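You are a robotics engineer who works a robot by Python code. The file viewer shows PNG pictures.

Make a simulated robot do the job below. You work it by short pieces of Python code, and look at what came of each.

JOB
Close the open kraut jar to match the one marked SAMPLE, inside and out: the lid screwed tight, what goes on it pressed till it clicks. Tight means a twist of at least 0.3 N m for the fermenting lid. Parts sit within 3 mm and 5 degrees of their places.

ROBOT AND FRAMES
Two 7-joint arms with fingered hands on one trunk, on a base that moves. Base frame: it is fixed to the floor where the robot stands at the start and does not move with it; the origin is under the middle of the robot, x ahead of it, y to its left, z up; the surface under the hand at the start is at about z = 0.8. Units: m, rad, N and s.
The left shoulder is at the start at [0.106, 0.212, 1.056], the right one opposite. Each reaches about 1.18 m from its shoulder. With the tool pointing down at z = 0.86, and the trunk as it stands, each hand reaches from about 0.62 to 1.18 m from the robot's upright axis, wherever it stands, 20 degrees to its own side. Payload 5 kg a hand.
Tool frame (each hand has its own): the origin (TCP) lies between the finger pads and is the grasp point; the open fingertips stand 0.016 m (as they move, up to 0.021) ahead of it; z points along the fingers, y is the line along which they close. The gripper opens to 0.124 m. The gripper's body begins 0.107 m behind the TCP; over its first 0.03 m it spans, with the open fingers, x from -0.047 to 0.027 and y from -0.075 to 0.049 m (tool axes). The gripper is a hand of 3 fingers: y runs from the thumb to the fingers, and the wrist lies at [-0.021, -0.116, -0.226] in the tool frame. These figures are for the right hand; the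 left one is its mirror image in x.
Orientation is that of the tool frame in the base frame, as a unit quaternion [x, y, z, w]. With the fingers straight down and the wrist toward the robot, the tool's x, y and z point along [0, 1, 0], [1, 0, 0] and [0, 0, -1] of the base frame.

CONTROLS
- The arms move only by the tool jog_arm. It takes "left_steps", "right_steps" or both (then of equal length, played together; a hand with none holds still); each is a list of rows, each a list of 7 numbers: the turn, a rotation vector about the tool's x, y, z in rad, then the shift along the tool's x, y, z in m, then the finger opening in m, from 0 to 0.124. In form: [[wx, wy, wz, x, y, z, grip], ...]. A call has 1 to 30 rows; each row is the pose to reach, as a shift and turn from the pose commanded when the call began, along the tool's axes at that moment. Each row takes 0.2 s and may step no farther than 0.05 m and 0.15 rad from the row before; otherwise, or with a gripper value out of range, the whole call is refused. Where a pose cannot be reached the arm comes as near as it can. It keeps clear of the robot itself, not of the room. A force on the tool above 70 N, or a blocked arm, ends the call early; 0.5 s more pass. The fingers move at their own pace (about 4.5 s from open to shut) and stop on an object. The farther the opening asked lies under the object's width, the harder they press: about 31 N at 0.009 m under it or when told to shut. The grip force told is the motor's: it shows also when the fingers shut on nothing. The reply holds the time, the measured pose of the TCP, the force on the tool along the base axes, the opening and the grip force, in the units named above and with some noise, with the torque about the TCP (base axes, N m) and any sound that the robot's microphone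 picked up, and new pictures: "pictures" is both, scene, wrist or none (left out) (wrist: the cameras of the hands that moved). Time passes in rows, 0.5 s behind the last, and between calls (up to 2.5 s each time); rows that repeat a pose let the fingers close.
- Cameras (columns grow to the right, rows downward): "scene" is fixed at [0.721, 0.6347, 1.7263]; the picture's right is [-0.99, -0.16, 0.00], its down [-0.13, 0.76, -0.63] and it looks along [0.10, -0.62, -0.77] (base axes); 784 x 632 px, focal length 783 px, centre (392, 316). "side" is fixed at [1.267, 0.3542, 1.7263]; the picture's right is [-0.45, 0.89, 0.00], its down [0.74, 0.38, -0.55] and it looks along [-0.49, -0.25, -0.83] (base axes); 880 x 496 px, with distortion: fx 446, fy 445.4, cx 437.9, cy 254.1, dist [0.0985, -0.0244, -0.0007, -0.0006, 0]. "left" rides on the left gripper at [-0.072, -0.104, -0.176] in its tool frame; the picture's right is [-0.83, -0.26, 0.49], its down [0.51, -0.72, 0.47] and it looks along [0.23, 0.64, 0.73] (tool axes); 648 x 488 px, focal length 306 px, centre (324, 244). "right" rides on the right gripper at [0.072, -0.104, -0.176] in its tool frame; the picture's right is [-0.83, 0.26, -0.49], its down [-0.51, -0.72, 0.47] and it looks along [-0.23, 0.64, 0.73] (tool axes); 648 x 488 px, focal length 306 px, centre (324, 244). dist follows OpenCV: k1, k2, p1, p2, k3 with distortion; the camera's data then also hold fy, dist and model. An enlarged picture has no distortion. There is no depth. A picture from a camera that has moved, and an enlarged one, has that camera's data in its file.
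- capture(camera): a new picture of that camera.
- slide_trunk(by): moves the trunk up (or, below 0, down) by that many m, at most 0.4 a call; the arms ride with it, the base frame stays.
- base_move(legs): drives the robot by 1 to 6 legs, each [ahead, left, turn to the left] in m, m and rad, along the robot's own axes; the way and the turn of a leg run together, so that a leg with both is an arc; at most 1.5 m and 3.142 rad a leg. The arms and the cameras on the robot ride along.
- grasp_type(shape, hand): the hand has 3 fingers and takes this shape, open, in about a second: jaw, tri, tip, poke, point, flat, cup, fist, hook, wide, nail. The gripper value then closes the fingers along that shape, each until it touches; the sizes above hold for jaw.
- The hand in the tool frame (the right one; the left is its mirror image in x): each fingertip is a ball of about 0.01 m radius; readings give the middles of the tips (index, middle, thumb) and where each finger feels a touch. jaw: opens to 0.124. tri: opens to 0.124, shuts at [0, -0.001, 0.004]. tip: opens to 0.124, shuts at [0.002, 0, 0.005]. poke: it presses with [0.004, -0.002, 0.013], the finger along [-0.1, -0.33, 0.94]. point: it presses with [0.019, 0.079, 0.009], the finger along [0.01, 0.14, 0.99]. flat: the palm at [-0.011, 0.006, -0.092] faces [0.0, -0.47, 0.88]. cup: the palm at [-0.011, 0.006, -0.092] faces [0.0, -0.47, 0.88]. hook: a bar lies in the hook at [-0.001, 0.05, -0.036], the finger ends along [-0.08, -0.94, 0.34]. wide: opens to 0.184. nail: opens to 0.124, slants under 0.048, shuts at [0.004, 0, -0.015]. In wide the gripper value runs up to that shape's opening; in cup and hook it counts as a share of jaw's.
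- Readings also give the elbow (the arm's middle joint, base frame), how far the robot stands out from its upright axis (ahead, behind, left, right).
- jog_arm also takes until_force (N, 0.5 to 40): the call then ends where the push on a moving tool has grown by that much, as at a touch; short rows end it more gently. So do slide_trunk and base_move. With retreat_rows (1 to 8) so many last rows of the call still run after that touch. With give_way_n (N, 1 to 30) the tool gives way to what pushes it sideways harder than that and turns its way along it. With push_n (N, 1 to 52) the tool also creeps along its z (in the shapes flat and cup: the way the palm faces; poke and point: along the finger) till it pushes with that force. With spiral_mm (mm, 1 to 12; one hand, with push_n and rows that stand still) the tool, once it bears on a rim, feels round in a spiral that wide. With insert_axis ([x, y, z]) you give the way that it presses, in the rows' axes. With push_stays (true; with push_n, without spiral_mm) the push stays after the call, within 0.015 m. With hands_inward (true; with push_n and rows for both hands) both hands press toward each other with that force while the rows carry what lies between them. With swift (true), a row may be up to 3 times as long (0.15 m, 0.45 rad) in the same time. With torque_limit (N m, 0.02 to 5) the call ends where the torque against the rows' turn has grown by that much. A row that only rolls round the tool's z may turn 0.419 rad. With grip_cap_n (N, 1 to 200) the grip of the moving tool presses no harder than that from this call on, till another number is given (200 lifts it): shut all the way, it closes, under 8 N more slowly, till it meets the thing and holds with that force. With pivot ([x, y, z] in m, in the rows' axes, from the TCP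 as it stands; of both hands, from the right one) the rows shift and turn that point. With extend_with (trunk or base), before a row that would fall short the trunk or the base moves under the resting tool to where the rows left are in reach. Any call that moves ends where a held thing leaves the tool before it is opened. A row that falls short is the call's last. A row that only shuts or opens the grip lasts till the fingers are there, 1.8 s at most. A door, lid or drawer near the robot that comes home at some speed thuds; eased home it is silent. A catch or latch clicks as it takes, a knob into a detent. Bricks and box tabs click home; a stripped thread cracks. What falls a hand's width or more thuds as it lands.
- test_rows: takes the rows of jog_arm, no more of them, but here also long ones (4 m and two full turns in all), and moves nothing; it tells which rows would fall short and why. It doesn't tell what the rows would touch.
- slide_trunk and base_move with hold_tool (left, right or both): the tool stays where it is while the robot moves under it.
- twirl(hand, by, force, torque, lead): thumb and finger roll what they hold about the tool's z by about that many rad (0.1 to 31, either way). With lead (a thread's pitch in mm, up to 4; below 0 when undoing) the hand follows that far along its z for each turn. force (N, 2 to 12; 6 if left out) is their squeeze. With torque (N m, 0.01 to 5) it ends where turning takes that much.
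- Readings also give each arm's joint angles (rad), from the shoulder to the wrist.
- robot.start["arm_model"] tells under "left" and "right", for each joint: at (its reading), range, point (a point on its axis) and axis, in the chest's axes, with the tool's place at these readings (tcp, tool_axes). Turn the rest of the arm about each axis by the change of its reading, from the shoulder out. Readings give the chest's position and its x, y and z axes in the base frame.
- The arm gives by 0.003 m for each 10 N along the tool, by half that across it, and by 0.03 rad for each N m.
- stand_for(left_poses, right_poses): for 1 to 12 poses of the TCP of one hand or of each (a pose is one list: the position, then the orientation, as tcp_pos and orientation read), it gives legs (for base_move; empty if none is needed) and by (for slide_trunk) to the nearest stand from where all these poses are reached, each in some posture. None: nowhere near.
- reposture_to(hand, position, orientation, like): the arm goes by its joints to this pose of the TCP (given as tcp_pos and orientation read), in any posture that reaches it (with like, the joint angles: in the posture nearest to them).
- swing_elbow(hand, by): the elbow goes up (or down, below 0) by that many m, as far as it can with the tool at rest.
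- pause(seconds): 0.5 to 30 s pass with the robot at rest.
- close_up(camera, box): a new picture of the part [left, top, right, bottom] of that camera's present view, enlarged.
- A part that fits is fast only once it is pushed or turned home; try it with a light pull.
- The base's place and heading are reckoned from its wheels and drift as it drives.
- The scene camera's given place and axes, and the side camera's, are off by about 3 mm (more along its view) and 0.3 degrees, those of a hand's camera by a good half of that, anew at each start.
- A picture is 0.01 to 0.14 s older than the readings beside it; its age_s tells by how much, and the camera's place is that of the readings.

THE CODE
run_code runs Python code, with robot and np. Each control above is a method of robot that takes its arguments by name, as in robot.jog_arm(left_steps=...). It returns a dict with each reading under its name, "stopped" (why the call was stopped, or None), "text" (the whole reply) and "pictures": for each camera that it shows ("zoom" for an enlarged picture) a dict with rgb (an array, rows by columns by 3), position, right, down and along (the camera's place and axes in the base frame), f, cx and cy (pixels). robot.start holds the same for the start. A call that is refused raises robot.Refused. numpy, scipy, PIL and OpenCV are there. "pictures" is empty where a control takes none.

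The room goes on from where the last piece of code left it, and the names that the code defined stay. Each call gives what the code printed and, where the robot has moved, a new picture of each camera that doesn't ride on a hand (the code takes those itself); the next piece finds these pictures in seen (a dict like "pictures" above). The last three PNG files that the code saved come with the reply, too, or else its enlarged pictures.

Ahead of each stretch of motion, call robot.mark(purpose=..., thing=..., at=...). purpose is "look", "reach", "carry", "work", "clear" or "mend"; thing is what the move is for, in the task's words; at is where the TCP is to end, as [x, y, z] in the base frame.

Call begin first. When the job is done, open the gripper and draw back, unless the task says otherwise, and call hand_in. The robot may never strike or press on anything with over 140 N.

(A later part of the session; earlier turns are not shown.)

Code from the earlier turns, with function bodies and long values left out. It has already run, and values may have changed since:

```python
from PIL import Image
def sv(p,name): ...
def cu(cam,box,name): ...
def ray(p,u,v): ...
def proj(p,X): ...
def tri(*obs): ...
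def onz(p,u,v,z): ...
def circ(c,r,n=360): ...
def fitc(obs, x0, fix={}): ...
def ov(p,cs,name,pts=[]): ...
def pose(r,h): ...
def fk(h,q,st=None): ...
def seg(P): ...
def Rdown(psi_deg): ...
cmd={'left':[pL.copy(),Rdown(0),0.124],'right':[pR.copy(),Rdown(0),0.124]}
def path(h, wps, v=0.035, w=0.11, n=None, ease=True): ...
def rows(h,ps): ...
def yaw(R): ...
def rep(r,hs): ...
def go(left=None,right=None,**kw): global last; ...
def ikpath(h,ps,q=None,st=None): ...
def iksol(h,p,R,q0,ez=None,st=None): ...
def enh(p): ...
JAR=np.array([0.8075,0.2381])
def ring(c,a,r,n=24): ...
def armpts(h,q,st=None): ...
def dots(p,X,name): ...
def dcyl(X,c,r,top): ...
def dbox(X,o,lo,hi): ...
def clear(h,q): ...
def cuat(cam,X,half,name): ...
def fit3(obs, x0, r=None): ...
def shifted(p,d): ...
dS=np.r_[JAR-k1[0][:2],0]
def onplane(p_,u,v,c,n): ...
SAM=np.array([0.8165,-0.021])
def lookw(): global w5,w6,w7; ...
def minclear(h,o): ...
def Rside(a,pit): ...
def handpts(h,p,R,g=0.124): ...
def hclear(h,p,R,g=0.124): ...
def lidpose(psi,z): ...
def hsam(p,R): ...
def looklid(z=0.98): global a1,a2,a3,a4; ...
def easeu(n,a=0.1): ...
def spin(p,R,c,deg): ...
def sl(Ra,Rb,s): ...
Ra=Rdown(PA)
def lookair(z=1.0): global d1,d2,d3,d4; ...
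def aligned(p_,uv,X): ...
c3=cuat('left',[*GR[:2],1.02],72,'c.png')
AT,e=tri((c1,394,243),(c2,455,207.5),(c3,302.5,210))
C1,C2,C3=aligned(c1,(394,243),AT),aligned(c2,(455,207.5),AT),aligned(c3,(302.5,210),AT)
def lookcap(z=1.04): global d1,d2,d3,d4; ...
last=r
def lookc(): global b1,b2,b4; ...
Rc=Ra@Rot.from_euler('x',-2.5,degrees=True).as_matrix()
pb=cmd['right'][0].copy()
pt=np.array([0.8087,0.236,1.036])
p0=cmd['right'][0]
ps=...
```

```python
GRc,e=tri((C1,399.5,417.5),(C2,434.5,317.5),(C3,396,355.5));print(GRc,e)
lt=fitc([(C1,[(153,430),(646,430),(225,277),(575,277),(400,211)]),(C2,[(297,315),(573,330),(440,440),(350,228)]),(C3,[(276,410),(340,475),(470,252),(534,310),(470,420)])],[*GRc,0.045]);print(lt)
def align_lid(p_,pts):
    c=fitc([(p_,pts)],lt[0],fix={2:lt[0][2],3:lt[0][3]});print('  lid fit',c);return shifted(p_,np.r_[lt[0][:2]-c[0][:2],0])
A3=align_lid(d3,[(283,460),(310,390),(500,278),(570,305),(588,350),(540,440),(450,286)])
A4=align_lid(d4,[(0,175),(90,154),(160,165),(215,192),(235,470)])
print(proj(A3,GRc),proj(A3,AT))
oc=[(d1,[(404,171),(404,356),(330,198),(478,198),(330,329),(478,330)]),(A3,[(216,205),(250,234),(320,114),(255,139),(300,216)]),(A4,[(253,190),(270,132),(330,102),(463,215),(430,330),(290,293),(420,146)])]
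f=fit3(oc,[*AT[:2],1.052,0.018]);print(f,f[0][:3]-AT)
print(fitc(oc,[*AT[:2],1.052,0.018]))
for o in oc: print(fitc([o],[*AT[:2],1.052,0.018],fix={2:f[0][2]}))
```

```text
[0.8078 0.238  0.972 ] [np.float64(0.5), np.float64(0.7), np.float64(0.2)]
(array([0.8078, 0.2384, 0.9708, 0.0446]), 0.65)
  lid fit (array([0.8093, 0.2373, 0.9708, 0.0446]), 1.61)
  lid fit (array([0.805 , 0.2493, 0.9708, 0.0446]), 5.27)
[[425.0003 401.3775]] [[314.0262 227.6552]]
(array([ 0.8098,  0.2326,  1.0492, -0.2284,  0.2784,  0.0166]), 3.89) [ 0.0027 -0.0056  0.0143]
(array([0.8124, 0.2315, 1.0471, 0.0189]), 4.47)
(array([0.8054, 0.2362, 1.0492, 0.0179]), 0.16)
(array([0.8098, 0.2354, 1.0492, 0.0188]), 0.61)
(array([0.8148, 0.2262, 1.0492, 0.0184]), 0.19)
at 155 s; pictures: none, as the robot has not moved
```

```python
A3=aligned(d3,(426.5,402.5),GRc)
A4=align_lid(d4,[(0,175),(90,154),(160,165),(215,192)])
print(A3['position']-d3['position'],C3['position']-c3['position'])
oc=[(d1,oc[0][1]),(A3,oc[1][1]),(A4,oc[2][1])]
f=fit3(oc,[*AT[:2],1.052,0.018]);print(f,f[0][:3]-AT)
print(fitc(oc,[*AT[:2],1.052,0.018]),fitc(oc[:2],[*AT[:2],1.052,0.018]))
for o in oc+[(d4,oc[2][1])]: print(fitc([o],[*AT[:2],1.052,0.018],fix={2:1.0515}),fit3([o],[*AT[:2],1.052,0.018],r=0.018))
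ov(A3,[[*AT,0.015],[*AT[:2],1.0515,0.018],[*GRc,0.0095],lt[0]],'a.png');ov(A4,[[*AT,0.015],[*AT[:2],1.0515,0.018],[*GRc,0.0095],lt[0]],'b.png');ov(d1,[[*AT,0.015],[*AT[:2],1.0515,0.018],[*GRc,0.0095],lt[0]],'c.png')
```

```text
lid fit (array([0.8107, 0.2388, 0.9708, 0.0446]), 0.04)
[-0.0002  0.0005 -0.0005] [-0.     -0.0005  0.0004]
(array([ 0.8057,  0.2381,  1.0526, -0.0447,  0.0226,  0.0176]), 0.49) [-0.0014 -0.      0.0176]
(array([0.8059, 0.2381, 1.0525, 0.0181]), 0.66) (array([0.805 , 0.2386, 1.053 , 0.0181]), 0.56)
(array([0.8051, 0.2376, 1.0515, 0.0178]), 0.16) (array([ 0.8068,  0.2294,  1.0377, -0.037 ,  0.0214,  0.018 ]), 0.02)
(array([0.807 , 0.2374, 1.0515, 0.0186]), 0.6) (array([ 0.8175,  0.2311,  1.0445, -0.0457,  0.0445,  0.018 ]), 0.0)
(array([0.8073, 0.2373, 1.0515, 0.0181]), 0.18) (array([ 0.8062,  0.2377,  1.0528,  0.0066, -0.0023,  0.018 ]), 0.17)
(array([0.8102, 0.2378, 1.0515, 0.0181]), 0.18) (array([ 0.8091,  0.2381,  1.0528,  0.0066, -0.0023,  0.018 ]), 0.17)
at 155 s; pictures: a.png, b.png, c.png
```

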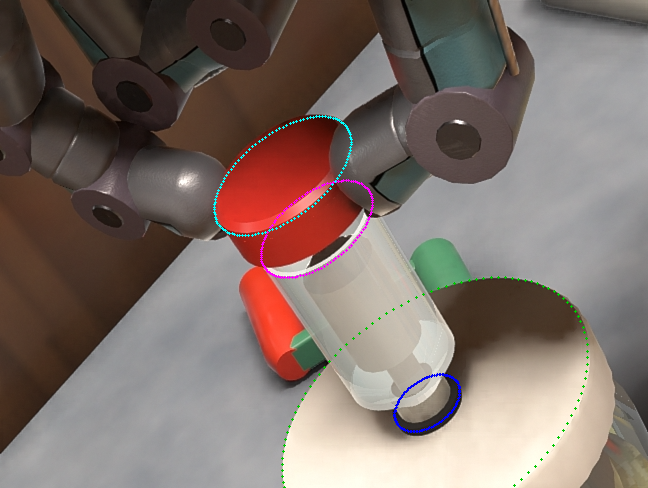

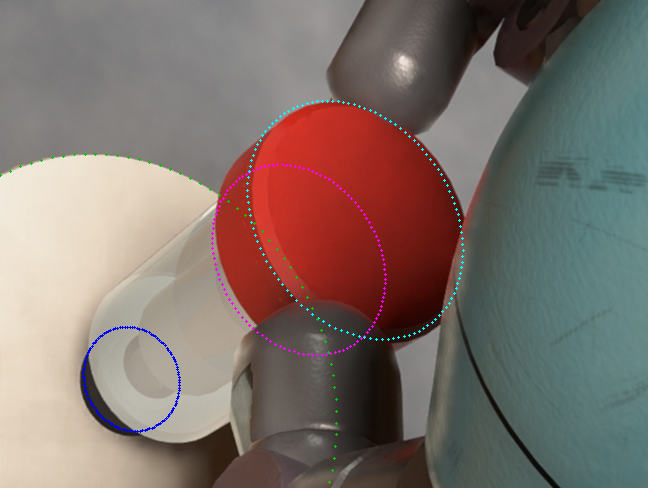

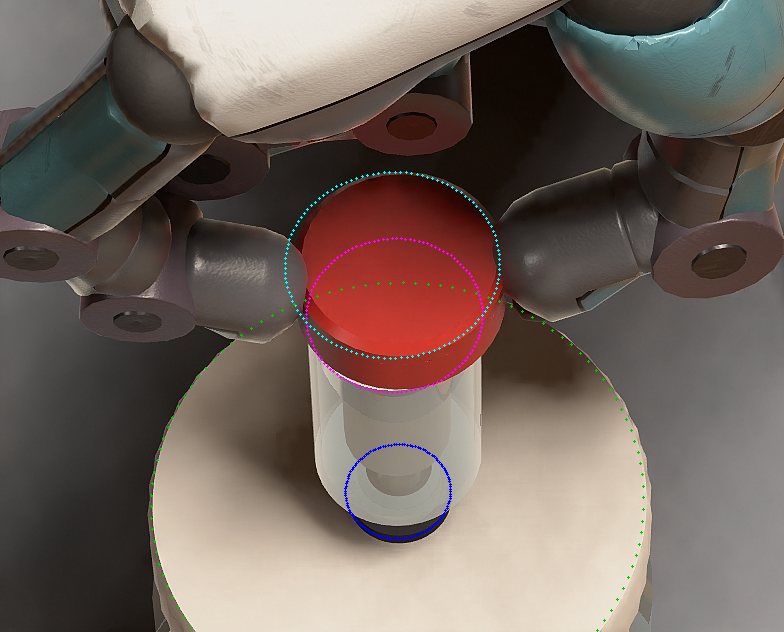

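```python
p0=cmd['right'][0].copy()
r=go(right=[(p0+np.array([0.0018,0.0,-0.0055])*s,Rc,0.0) for s in (0.35,0.7,1)])
lookcap(1.045)
A3=aligned(d3,(426.5,402.5),GRc)
zc=1.0527-0.0055
ov(d3,[[*AT,0.015],[*AT[:2],zc,0.018],[*GRc,0.0095],lt[0]],'a.png');ov(d1,[[*AT,0.015],[*AT[:2],zc,0.018],[*GRc,0.0095],lt[0]],'b.png');ov(shifted(d4,[-0.0029,-0.0004,0]),[[*AT,0.015],[*AT[:2],zc,0.018],[*GRc,0.0095],lt[0]],'c.png')
```

```text
t 156.4 stopped: None
right p [0.8119 0.2353 1.0291] cmd [0.8105 0.236  1.0305] yaw 15.0 z [ 0.0433  0.0071 -0.999 ] F [-0.6, -0.7, 0.7] T [-0.03, 0.03, -0.01] w 0.0295 gf 5.1 
  tips [[0.0051, 0.0239, -0.0135], [-0.0131, -0.0033, -0.0694], [0.003, -0.0265, -0.0154]] q [2.4, 0.11, -1.368, 1.45, 1.103, -1.482, 1.065] elb [0.5811, -0.2289, 1.1394]
   right_touch : [[0.0057, 0.0165, -0.0142], None, [0.0029, -0.018, -0.0151]]
   right joints allow a turn about the tool's z of : [1.745, -2.269]
at 156 s; pictures: scene, side, a.png, b.png, c.png
```

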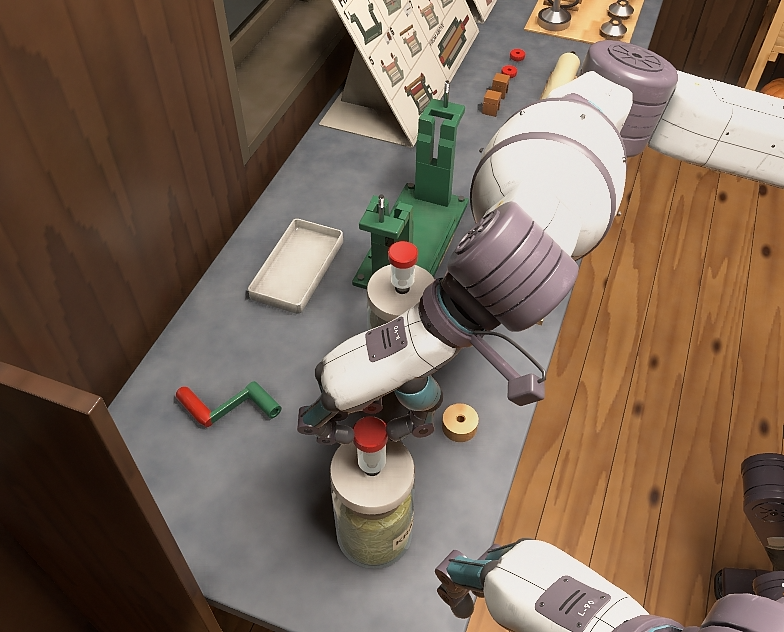

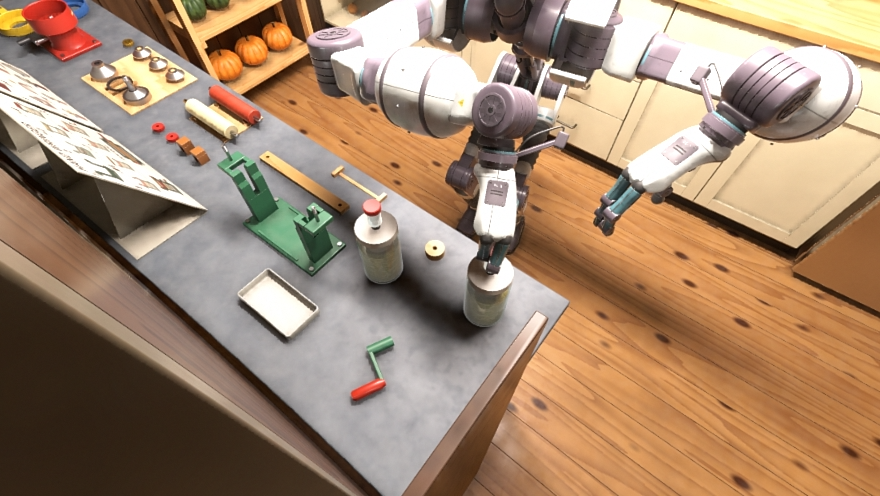

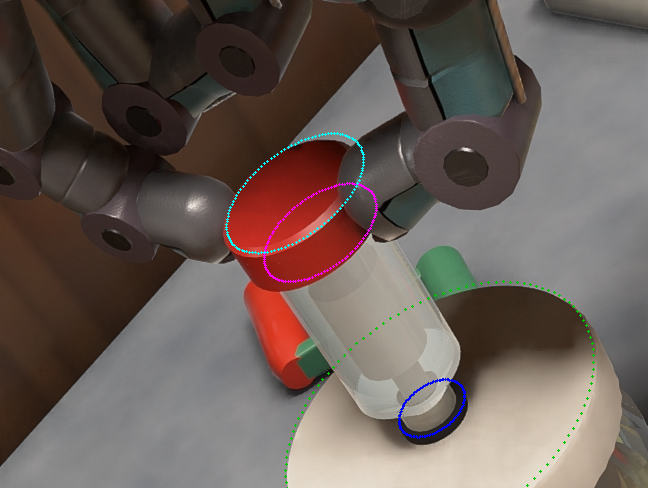

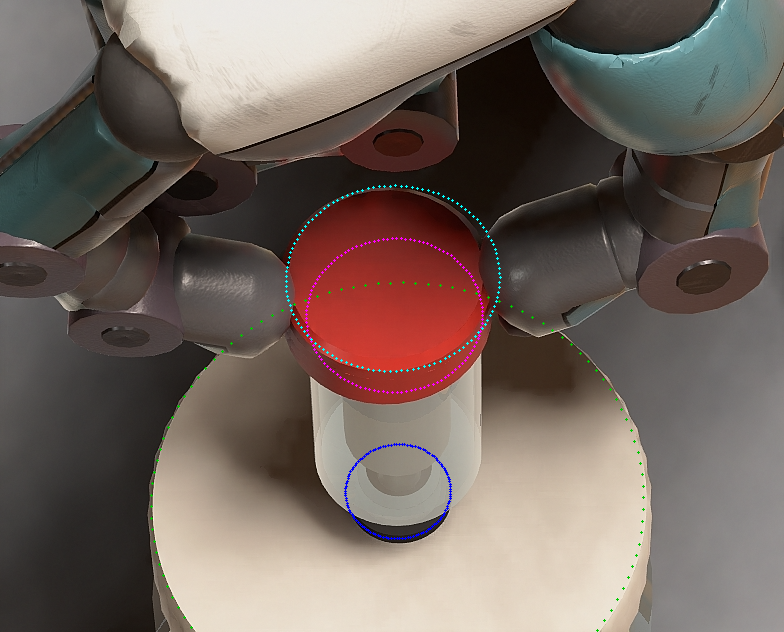

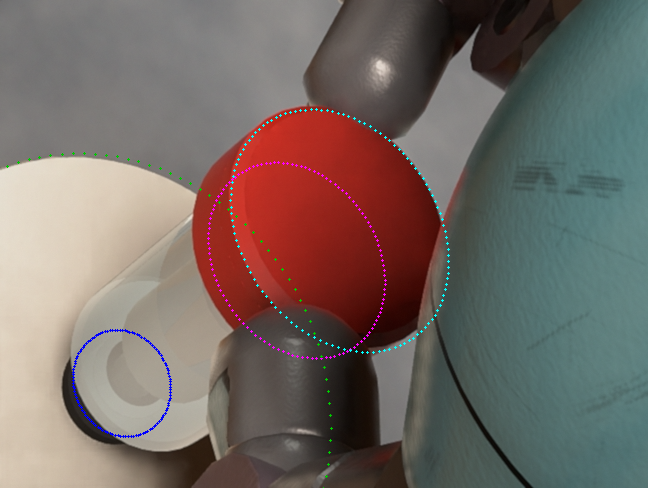

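```python
p0=cmd['right'][0]+[-0.0009,0,0]
r=go(right=[(p0-[0,0,d],Rc,0.0) for d in (0.0002,0.001,0.002,0.003,0.004,0.005,0.006,0.007,0.008,0.009,0.010,0.011,0.012,0.013)],until_force=2.5)
lookcap(1.04)
p,R=pose(last,'right');zc=p[2]+0.0175
A3=d3
ov(d3,[[*AT,0.015],[*AT[:2],zc,0.018],[*GRc,0.0095],lt[0]],'a.png');ov(d1,[[*AT,0.015],[*AT[:2],zc,0.018],[*GRc,0.0095],lt[0]],'b.png');sv(d4,'c.png')
```

```text
t 159.4 stopped: stopped in row 12 (right hand): the force on the tool changed by as much as was asked; the commanded pose now lies on the row's line, as far along as the tool got
right p [0.8103 0.2365 1.0215] cmd [0.8103 0.2365 1.0215] yaw 15.0 z [ 0.0433  0.0071 -0.999 ] F [0.4, 0.4, 1.2] T [-0.02, -0.01, -0.01] w 0.0299 gf 4.4 
  tips [[0.0037, 0.025, -0.0143], [-0.0131, -0.0033, -0.0694], [0.0042, -0.0278, -0.0171]] q [2.388, 0.113, -1.37, 1.463, 1.093, -1.48, 1.073] elb [0.5778, -0.2297, 1.1344]
   right_touch : [[0.0046, 0.0181, -0.0139], None, [0.0027, -0.0181, -0.0131]]
   right joints allow a turn about the tool's z of : [1.745, -2.269]
   stopped in row 12 (right hand) : the force on the tool changed by as much as was asked; the commanded pose now lies on the row's line, as far along as the tool got
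at 159 s; pictures: scene, side, a.png, b.png, c.png
```

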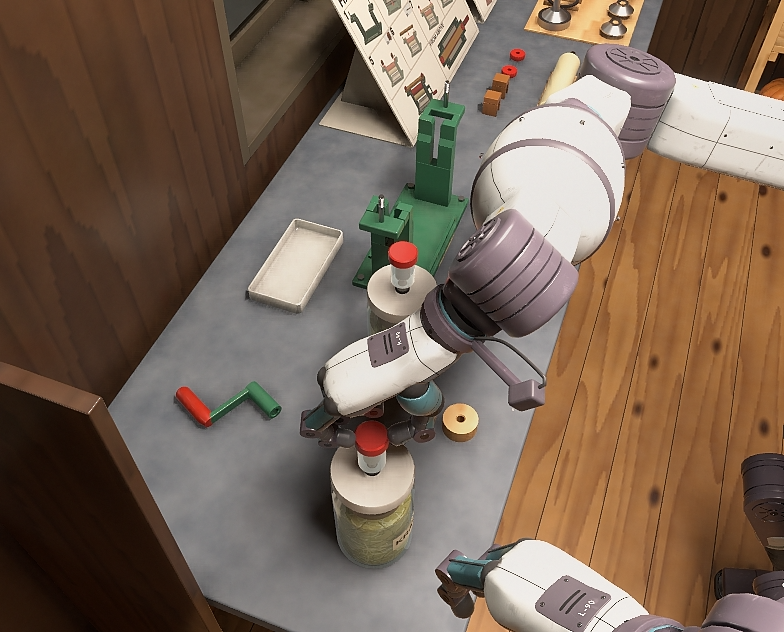

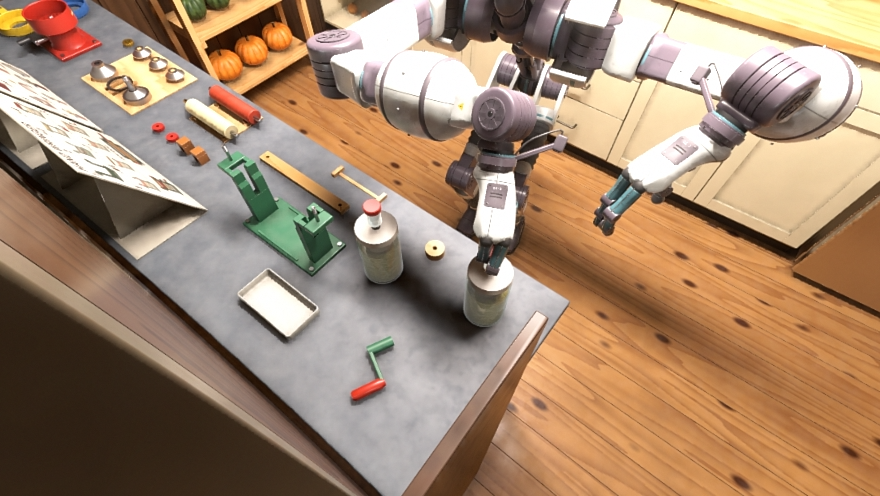

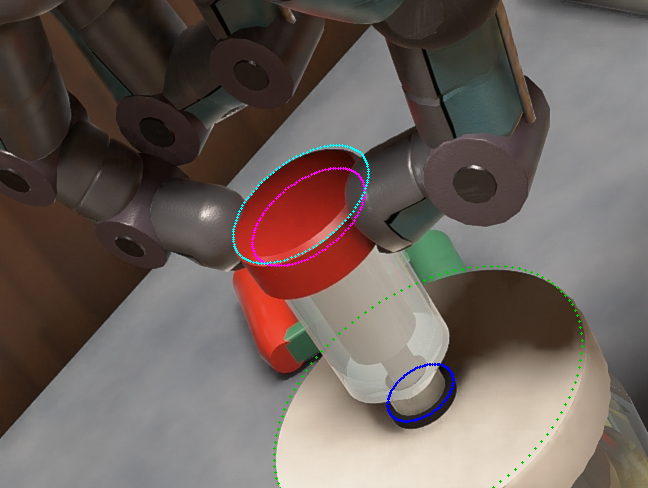

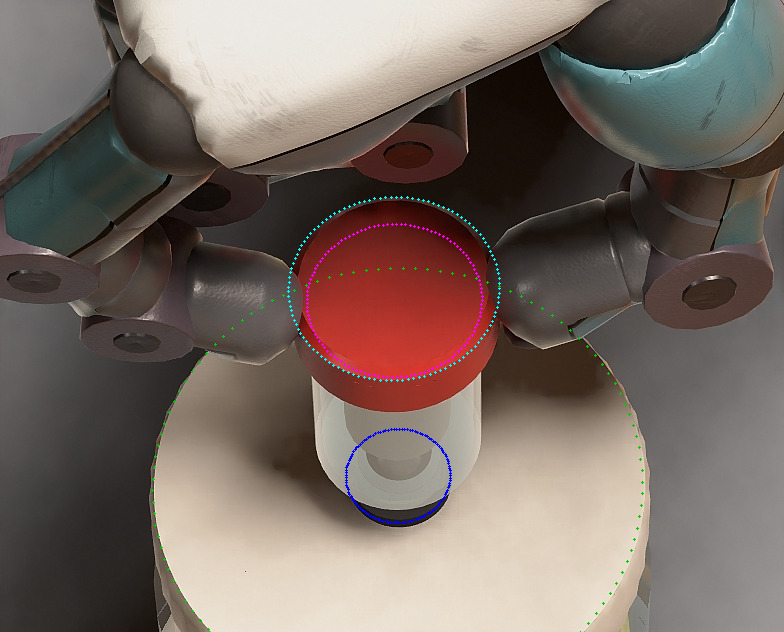

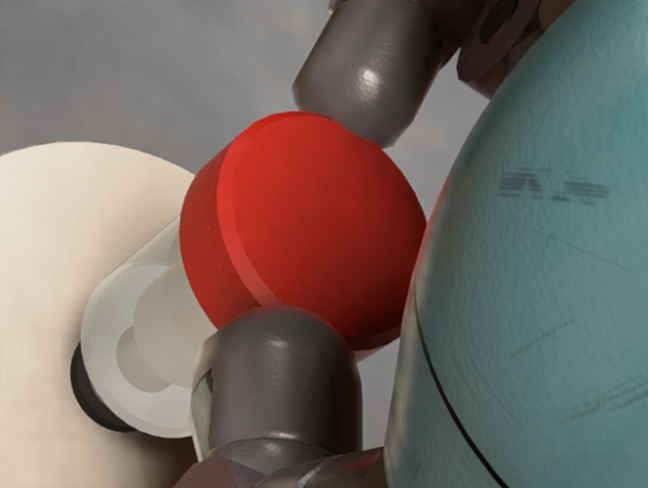

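```python
cmd['right']=[np.array([p0[0],p0[1],1.0215]),Rc,0.0];pb=cmd['right'][0].copy()
robot.mark(purpose='work',thing='press the red cap till it clicks',at=(pb-[0,0,0.003]).tolist())
r=go(right=[(pb,Rc,0.0)]*4,grip_cap_n=16)
dn=(Rc.T@[0,0,-1.]).tolist()
if r['right_grasp_force']>10:
    r=go(right=[(pb,Rc,0.0)]*6,push_n=11,insert_axis=dn)
def showcap():
    lookcap(1.04);zc=1.039
    ov(d3,[[*AT[:2],zc,0.018],[*GRc,0.0095],lt[0]],'a.png');ov(d1,[[*AT[:2],zc,0.018],[*GRc,0.0095],lt[0]],'b.png');sv(d4,'c.png')
showcap()
```

```text
t 160.3 stopped: None
right p [0.8102 0.2367 1.0217] cmd [0.8096 0.236  1.0215] yaw 15.0 z [ 0.0433  0.0071 -0.999 ] F [-0.5, 0.3, 0.8] T [0.0, -0.02, 0.03] w 0.0281 gf 15.9 
  tips [[0.0046, 0.0235, -0.0145], [-0.0131, -0.0025, -0.0698], [0.0026, -0.0263, -0.0171]] q [2.388, 0.113, -1.37, 1.463, 1.093, -1.48, 1.073] elb [0.5778, -0.2297, 1.1344]
   left_mean force : [0.09, 0.2, -0.07]
   right_mean force : [0.13, 0.05, 1.17]
   right_touch : [[0.0046, 0.0171, -0.0136], None, [0.0025, -0.0186, -0.0134]]
   right joints allow a turn about the tool's z of : [1.745, -2.269]
t 161.8 stopped: None
right p [0.8101 0.2353 1.018 ] cmd [0.8101 0.2353 1.018 ] yaw 15.0 z [ 0.0425  0.0127 -0.999 ] F [1.3, -0.6, 9.4] T [0.05, -0.02, 0.0] w 0.0286 gf 16.0 
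  tips [[0.0041, 0.0241, -0.0149], [-0.0131, -0.0025, -0.0698], [0.0034, -0.026, -0.0165]] q [2.382, 0.115, -1.37, 1.464, 1.087, -1.477, 1.077] elb [0.5798, -0.231, 1.1316]
   left_mean force : [0.13, -0.06, -0.1]
   right_mean force : [0.71, 0.06, 7.72]
   right_touch : [[0.0047, 0.0175, -0.0144], None, [0.0026, -0.0184, -0.0164]]
   right joints allow a turn about the tool's z of : [1.745, -2.269]
   heard : snap
at 162 s; pictures: scene, side, a.png, b.png, c.png
```

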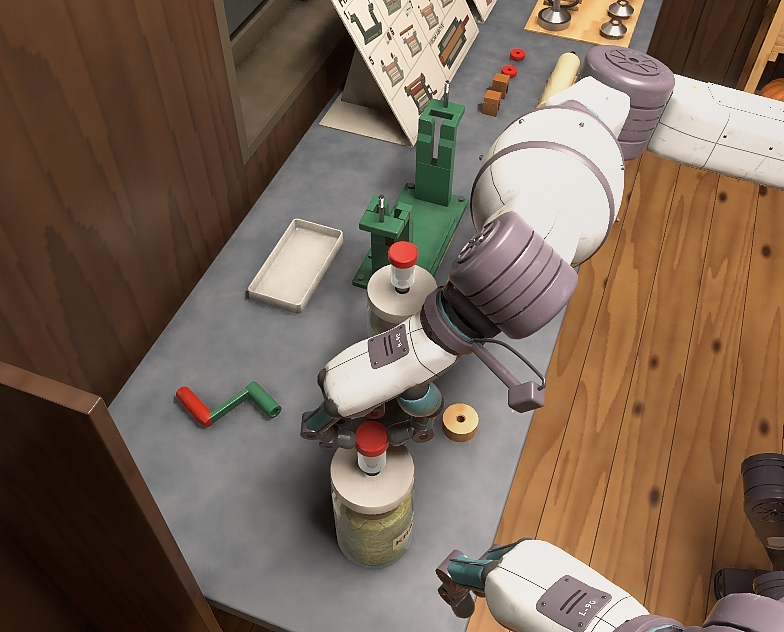

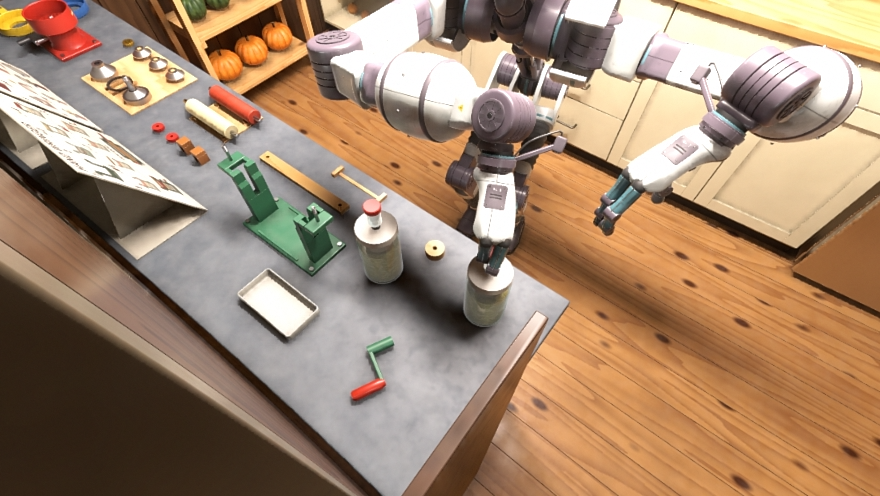

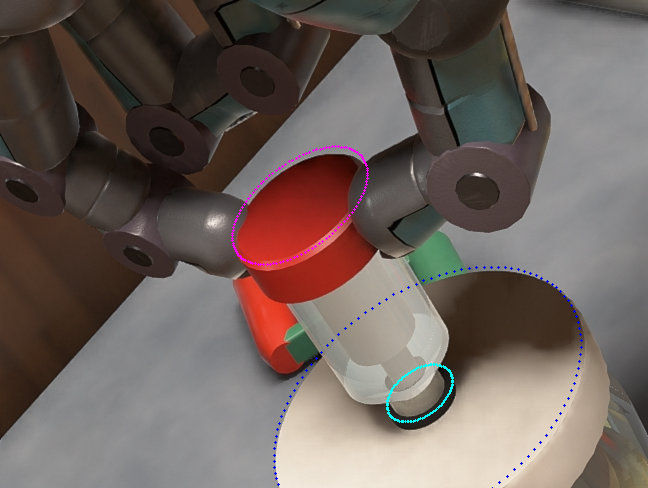

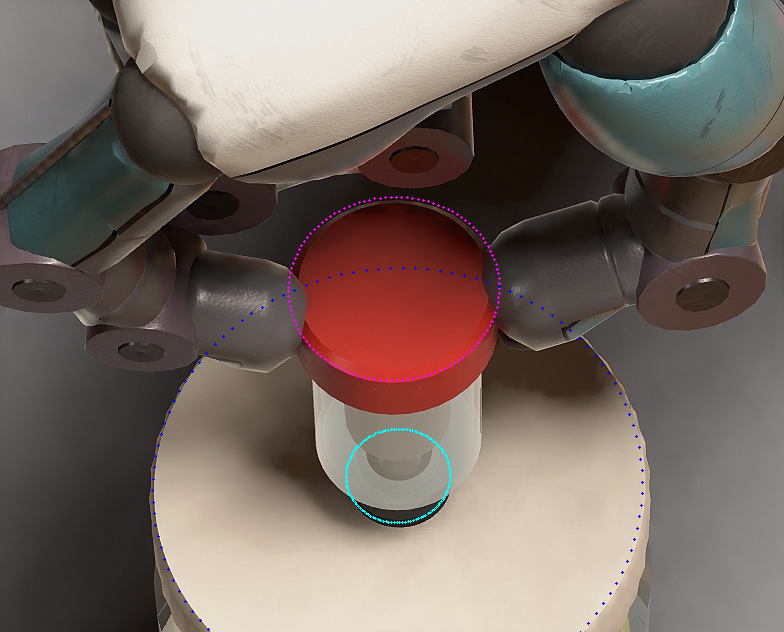

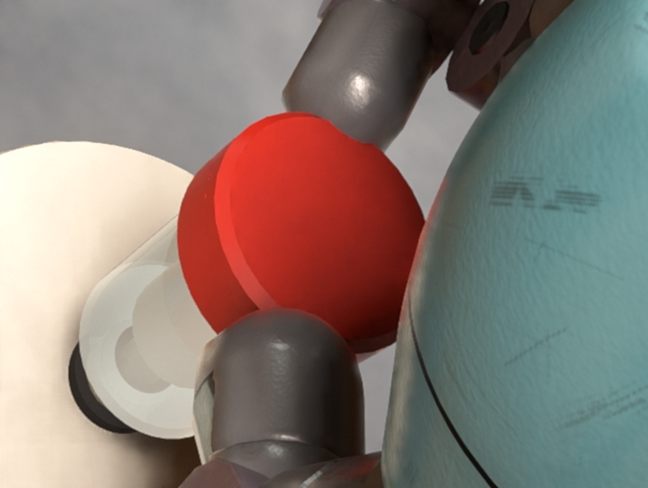

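```python
cmd['right']=[np.array([pb[0],pb[1],1.0135]),Rc,0.0];p0=cmd['right'][0].copy()
robot.mark(purpose='work',thing='check the red cap with a light pull',at=(p0+[0,0,0.007]).tolist())
r=go(right=[(p0+[0,0,d],Rc,0.0) for d in (0.002,0.004,0.0058,0.007,0.007)])
showcap()
```

```text
t 163.1 stopped: None
right p [0.8107 0.2364 1.0193] cmd [0.8096 0.236  1.0205] yaw 15.1 z [ 0.0429  0.01   -0.999 ] F [0.7, -0.4, -2.0] T [0.02, -0.09, 0.02] w 0.0281 gf 16.6 
  tips [[0.0041, 0.0241, -0.0149], [-0.0131, -0.0025, -0.0698], [0.0026, -0.0269, -0.0158]] q [2.384, 0.113, -1.368, 1.464, 1.087, -1.48, 1.073] elb [0.5802, -0.231, 1.1331]
   right_touch : [[0.0041, 0.0174, -0.0144], None, [0.003, -0.0186, -0.0135]]
   right joints allow a turn about the tool's z of : [1.745, -2.269]
at 163 s; pictures: scene, side, a.png, b.png, c.png
```

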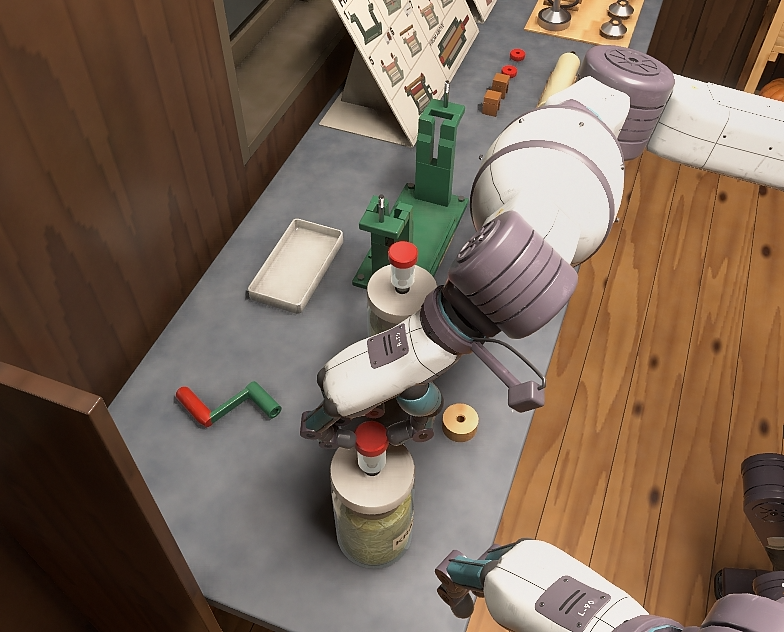

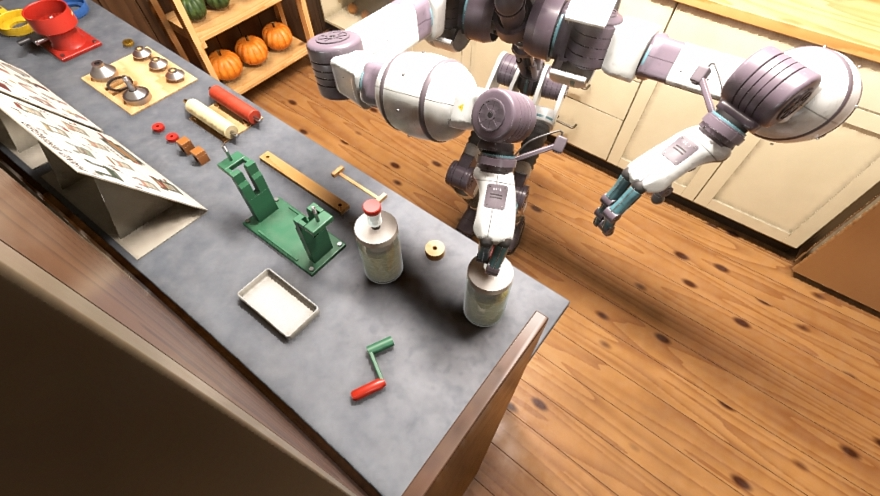

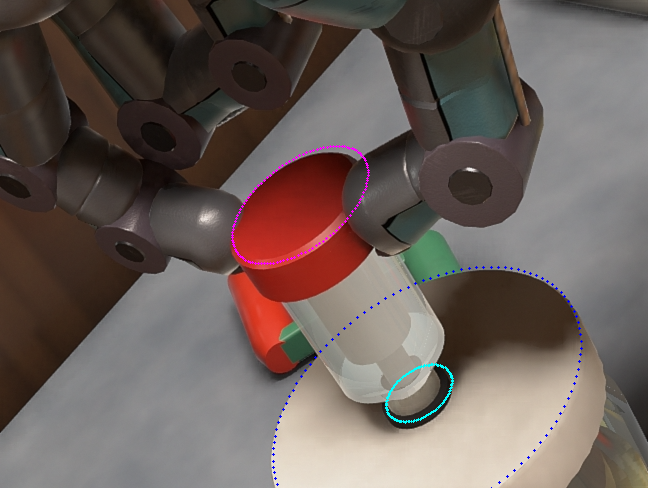

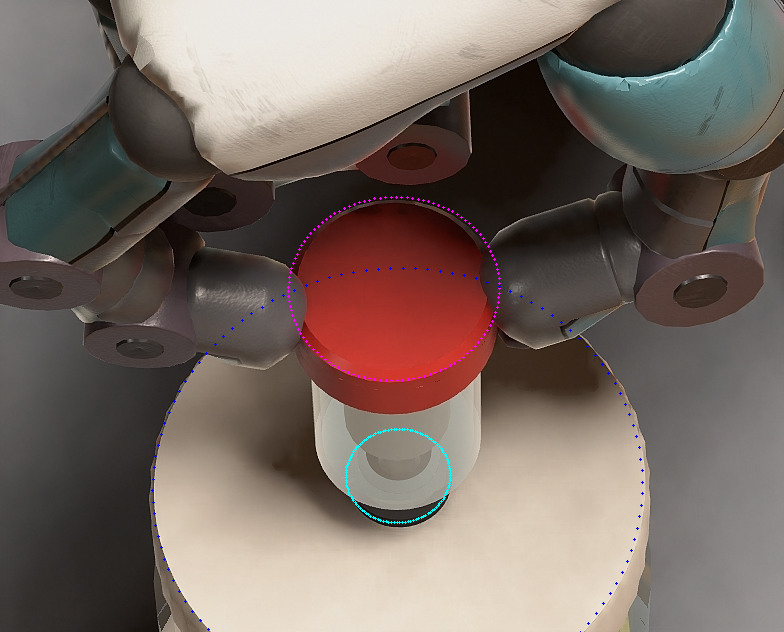

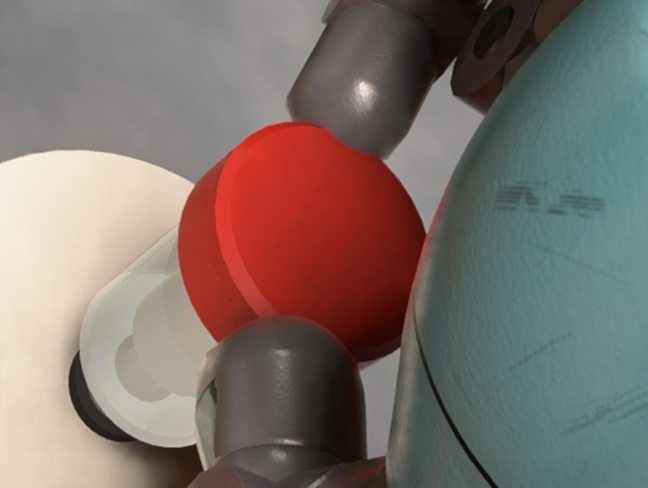

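```python
p0=cmd['right'][0].copy()
robot.mark(purpose='clear',thing='closed kraut jar',at=[0.63,0.04,1.14])
ps=[(p0,Rc,0.046)]+path('right',[(p0+[0,0,0.05],Rc,0.046),([0.76,0.19,1.12],Ra,0.124),([0.63,0.04,1.14],Ra,0.124)],v=0.022)
tx=robot.test_rows(right_steps=rows('right',ps))['text'];print(tx)
r=go(right=ps[:1])
if tx.startswith('every') and r['right_gripper_width']>0.041:
    r=go(right=ps[1:])
f1=cuat('scene',[*JAR,0.94],100,'x.png');f2=cuat('scene',[*SAM,0.94],100,'x.png')
f3=cuat('side',[*JAR,0.94],85,'x.png');f4=cuat('side',[*SAM,0.94],85,'x.png')
f5=cuat('left',[*JAR,0.97],90,'x.png');f6=cuat('right',[*JAR,0.97],120,'x.png')
for n,(u_,v_) in zip(('a.png','b.png','c.png'),((f1,f2),(f3,f4),(f5,f6))): Image.fromarray(np.hstack([u_['rgb'],v_['rgb']]).astype(np.uint8)).save(n)
```

```text
every row is in reach
right fingertips at the last pose, as now bent (base frame): [[0.653, 0.05, 1.156], [0.631, 0.027, 1.211], [0.605, 0.036, 1.157]]
t 164.5 stopped: None
right p [0.8109 0.2363 1.0199] cmd [0.8096 0.236  1.0205] yaw 15.0 z [ 0.0417  0.0083 -0.9991] F [1.2, -0.2, 0.3] T [0.02, 0.05, -0.01] w 0.0475 gf 0.0 
  tips [[0.0036, 0.0336, -0.0148], [-0.0132, -0.0038, -0.0577], [0.0028, -0.0346, -0.0163]] q [2.384, 0.113, -1.368, 1.463, 1.089, -1.482, 1.072] elb [0.5802, -0.231, 1.1331]
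   left_mean force : [-0.22, -0.05, -0.06]
   right_mean force : [-0.38, -0.08, -0.49]
   right joints allow a turn about the tool's z of : [1.745, -2.269]
t 168.7 stopped: None
right p [0.6299 0.0385 1.1416] cmd [0.63 0.04 1.14] yaw 15.0 z [ 0.004  0.002 -1.   ] F [0.5, 0.0, -0.5] T [0.02, 0.0, 0.01] w 0.1129 gf 0.1 
  tips [[0.0002, 0.0661, 0.0048], [-0.0129, -0.0035, -0.057], [0.0001, -0.0729, 0.0014]] q [2.505, 0.506, -1.141, 1.998, 1.403, -1.766, 1.187] elb [0.5176, -0.4148, 1.1866]
   right joints allow a turn about the tool's z of : [1.222, -3.142]
at 171 s; pictures: scene, side, a.png, b.png, c.png
```

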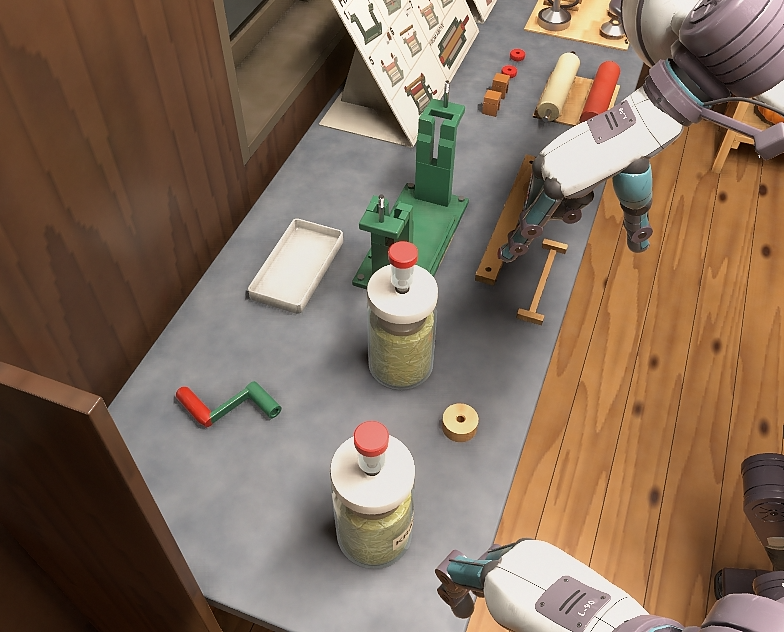

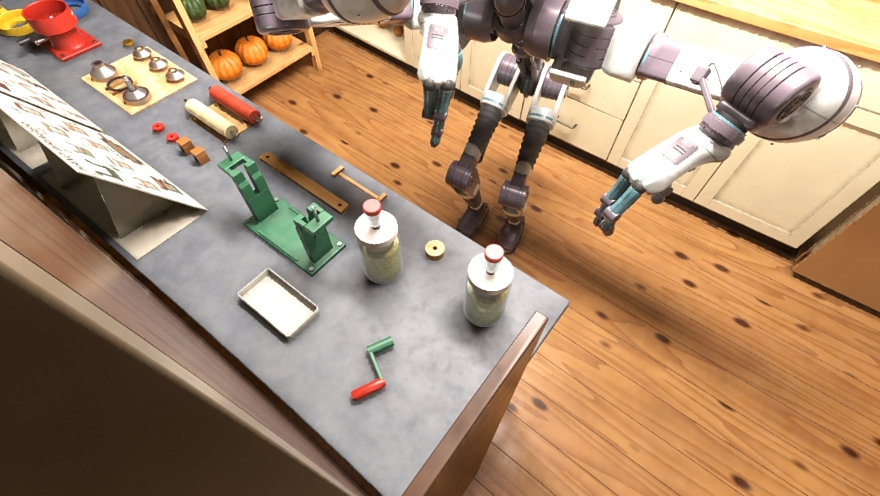

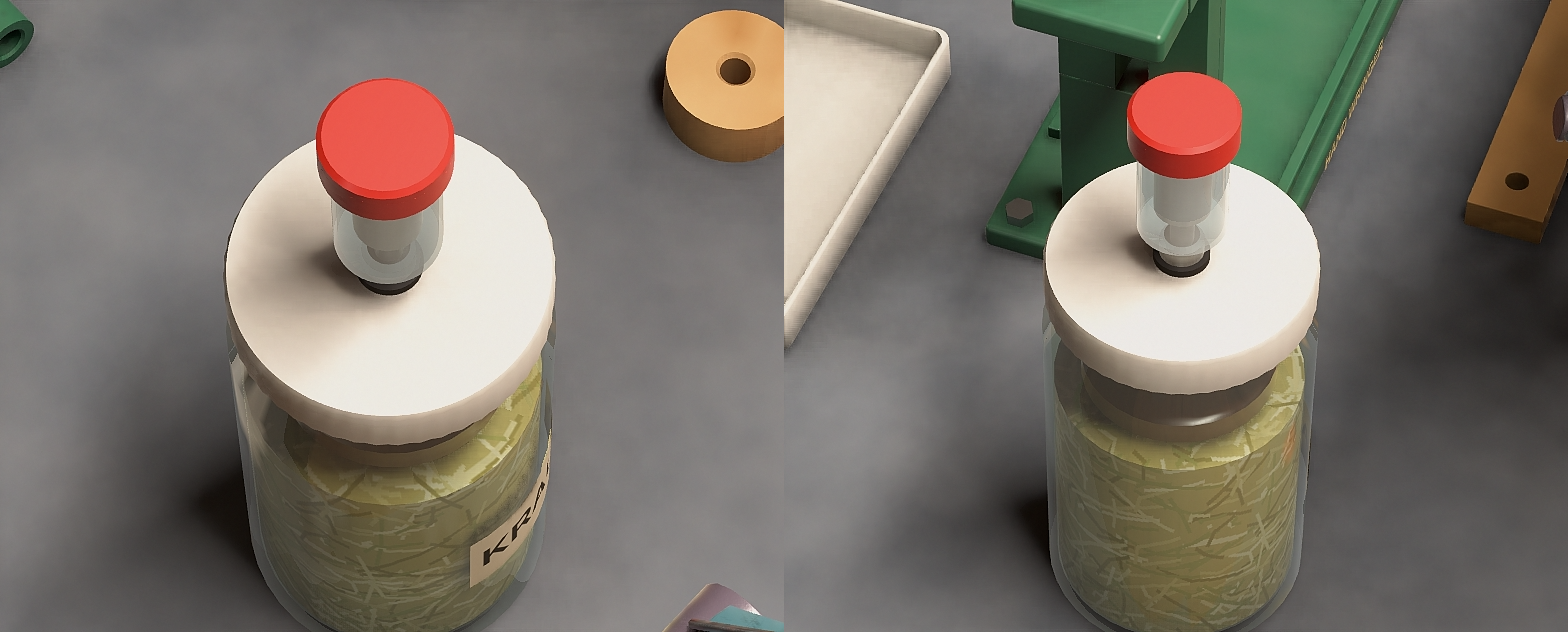

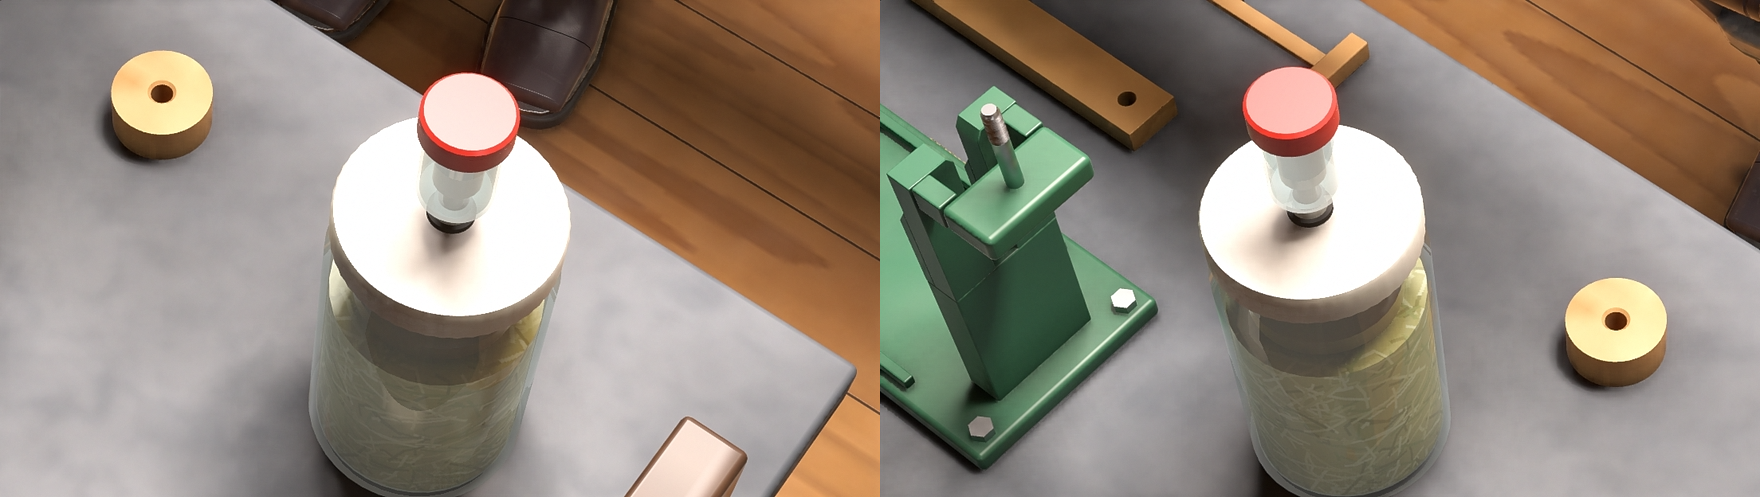

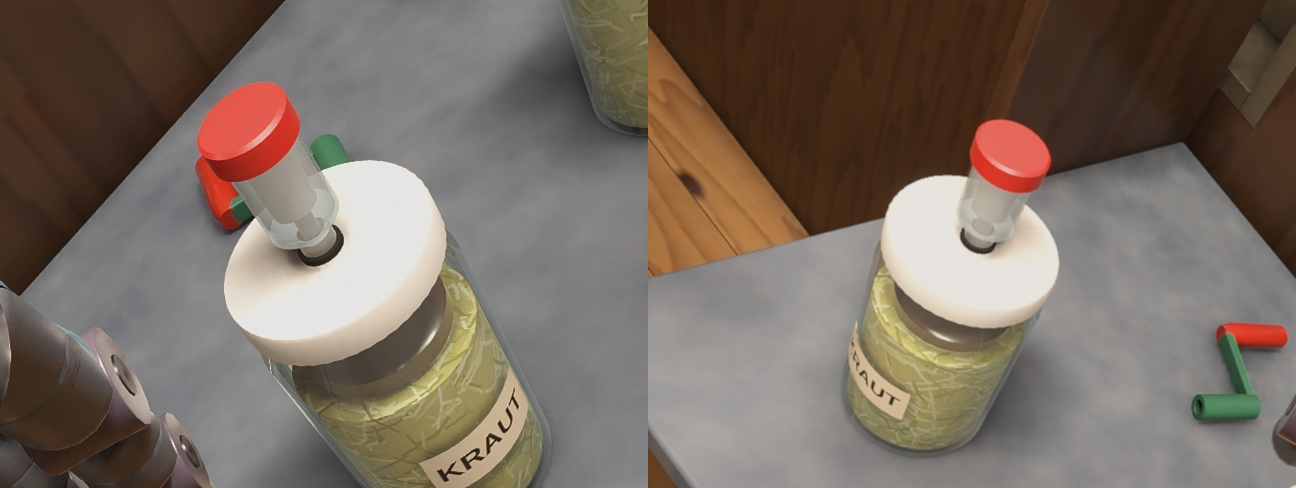

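```python
print('cap mine',tri((f1,385.5,138),(f3,469,115)),'sample',tri((f2,401,113),(f4,410.5,104)))
print('lid mine',fitc([(f1,[(227,272),(553,272),(390,415),(275,172),(505,172)]),(f3,[(333,210),(570,220),(450,316),(370,140)])],[*JAR,0.97,0.045]))
print('lid sample',fitc([(f2,[(262,258),(535,260),(398,361),(305,183)]),(f4,[(320,212),(542,208),(432,299),(355,145)])],[*SAM,0.97,0.045]))
k_=[cuat(c,[*JAR,0.915],h_,'x.png') for c,h_ in (('scene',66),('left',54),('right',56))]
for p_,n in zip((shifted(k_[0],dS),k_[1],k_[2]),('a.png','b.png','c.png')):
    ov(p_,[[*JAR,0.911,0.0432],[*JAR,0.9228,0.034]],n)
```

```text
cap mine (array([0.808 , 0.238 , 1.0375]), [np.float64(1.0), np.float64(1.0)]) sample (array([ 0.8157, -0.0224,  1.0368]), [np.float64(0.8), np.float64(0.8)])
lid mine (array([0.8081, 0.2386, 0.9698, 0.0446]), 0.79)
lid sample (array([ 0.8154, -0.0222,  0.9705,  0.0454]), 0.71)
at 174 s; pictures: a.png, b.png, c.png
```

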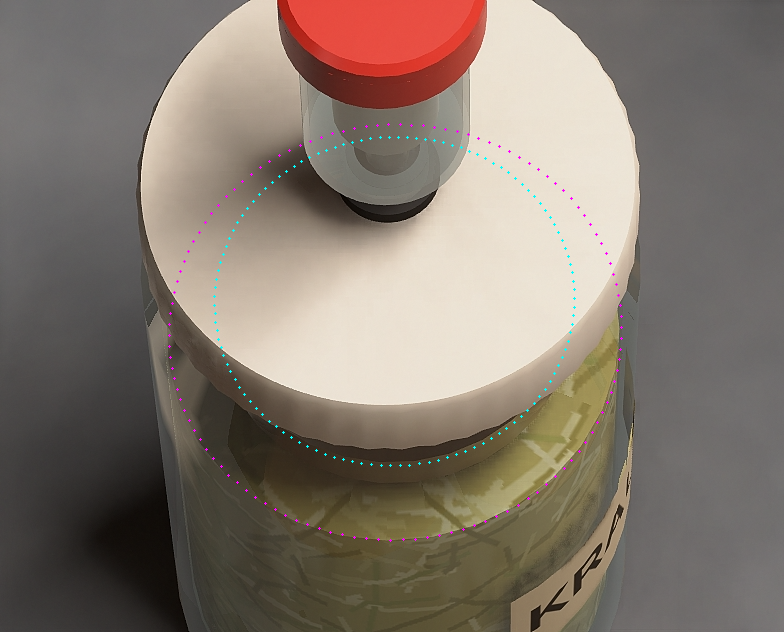

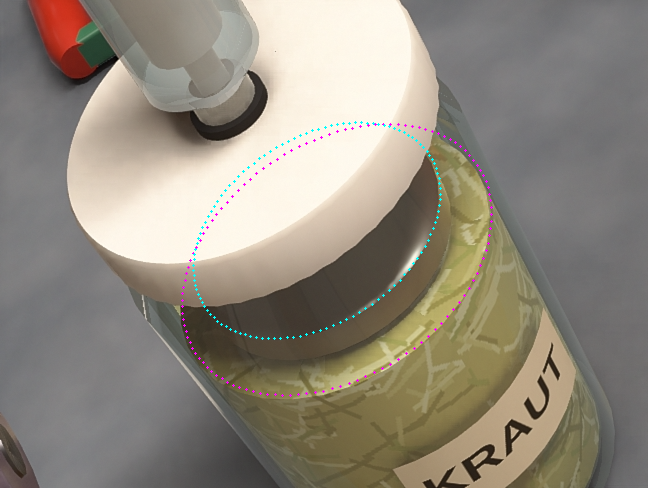

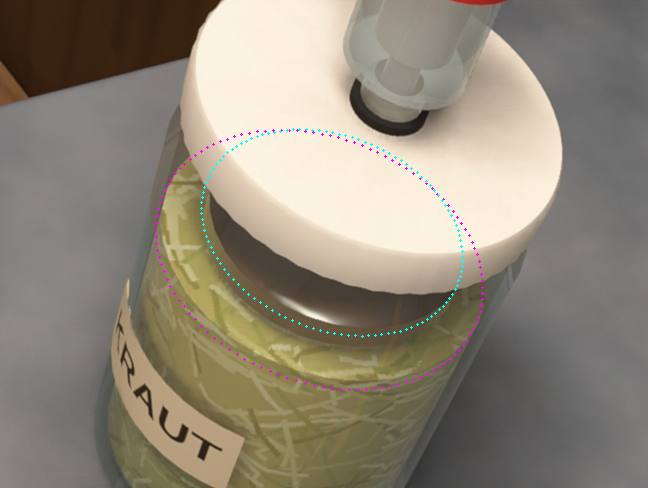

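Request:
hand_in()

```text
Handed in.
```

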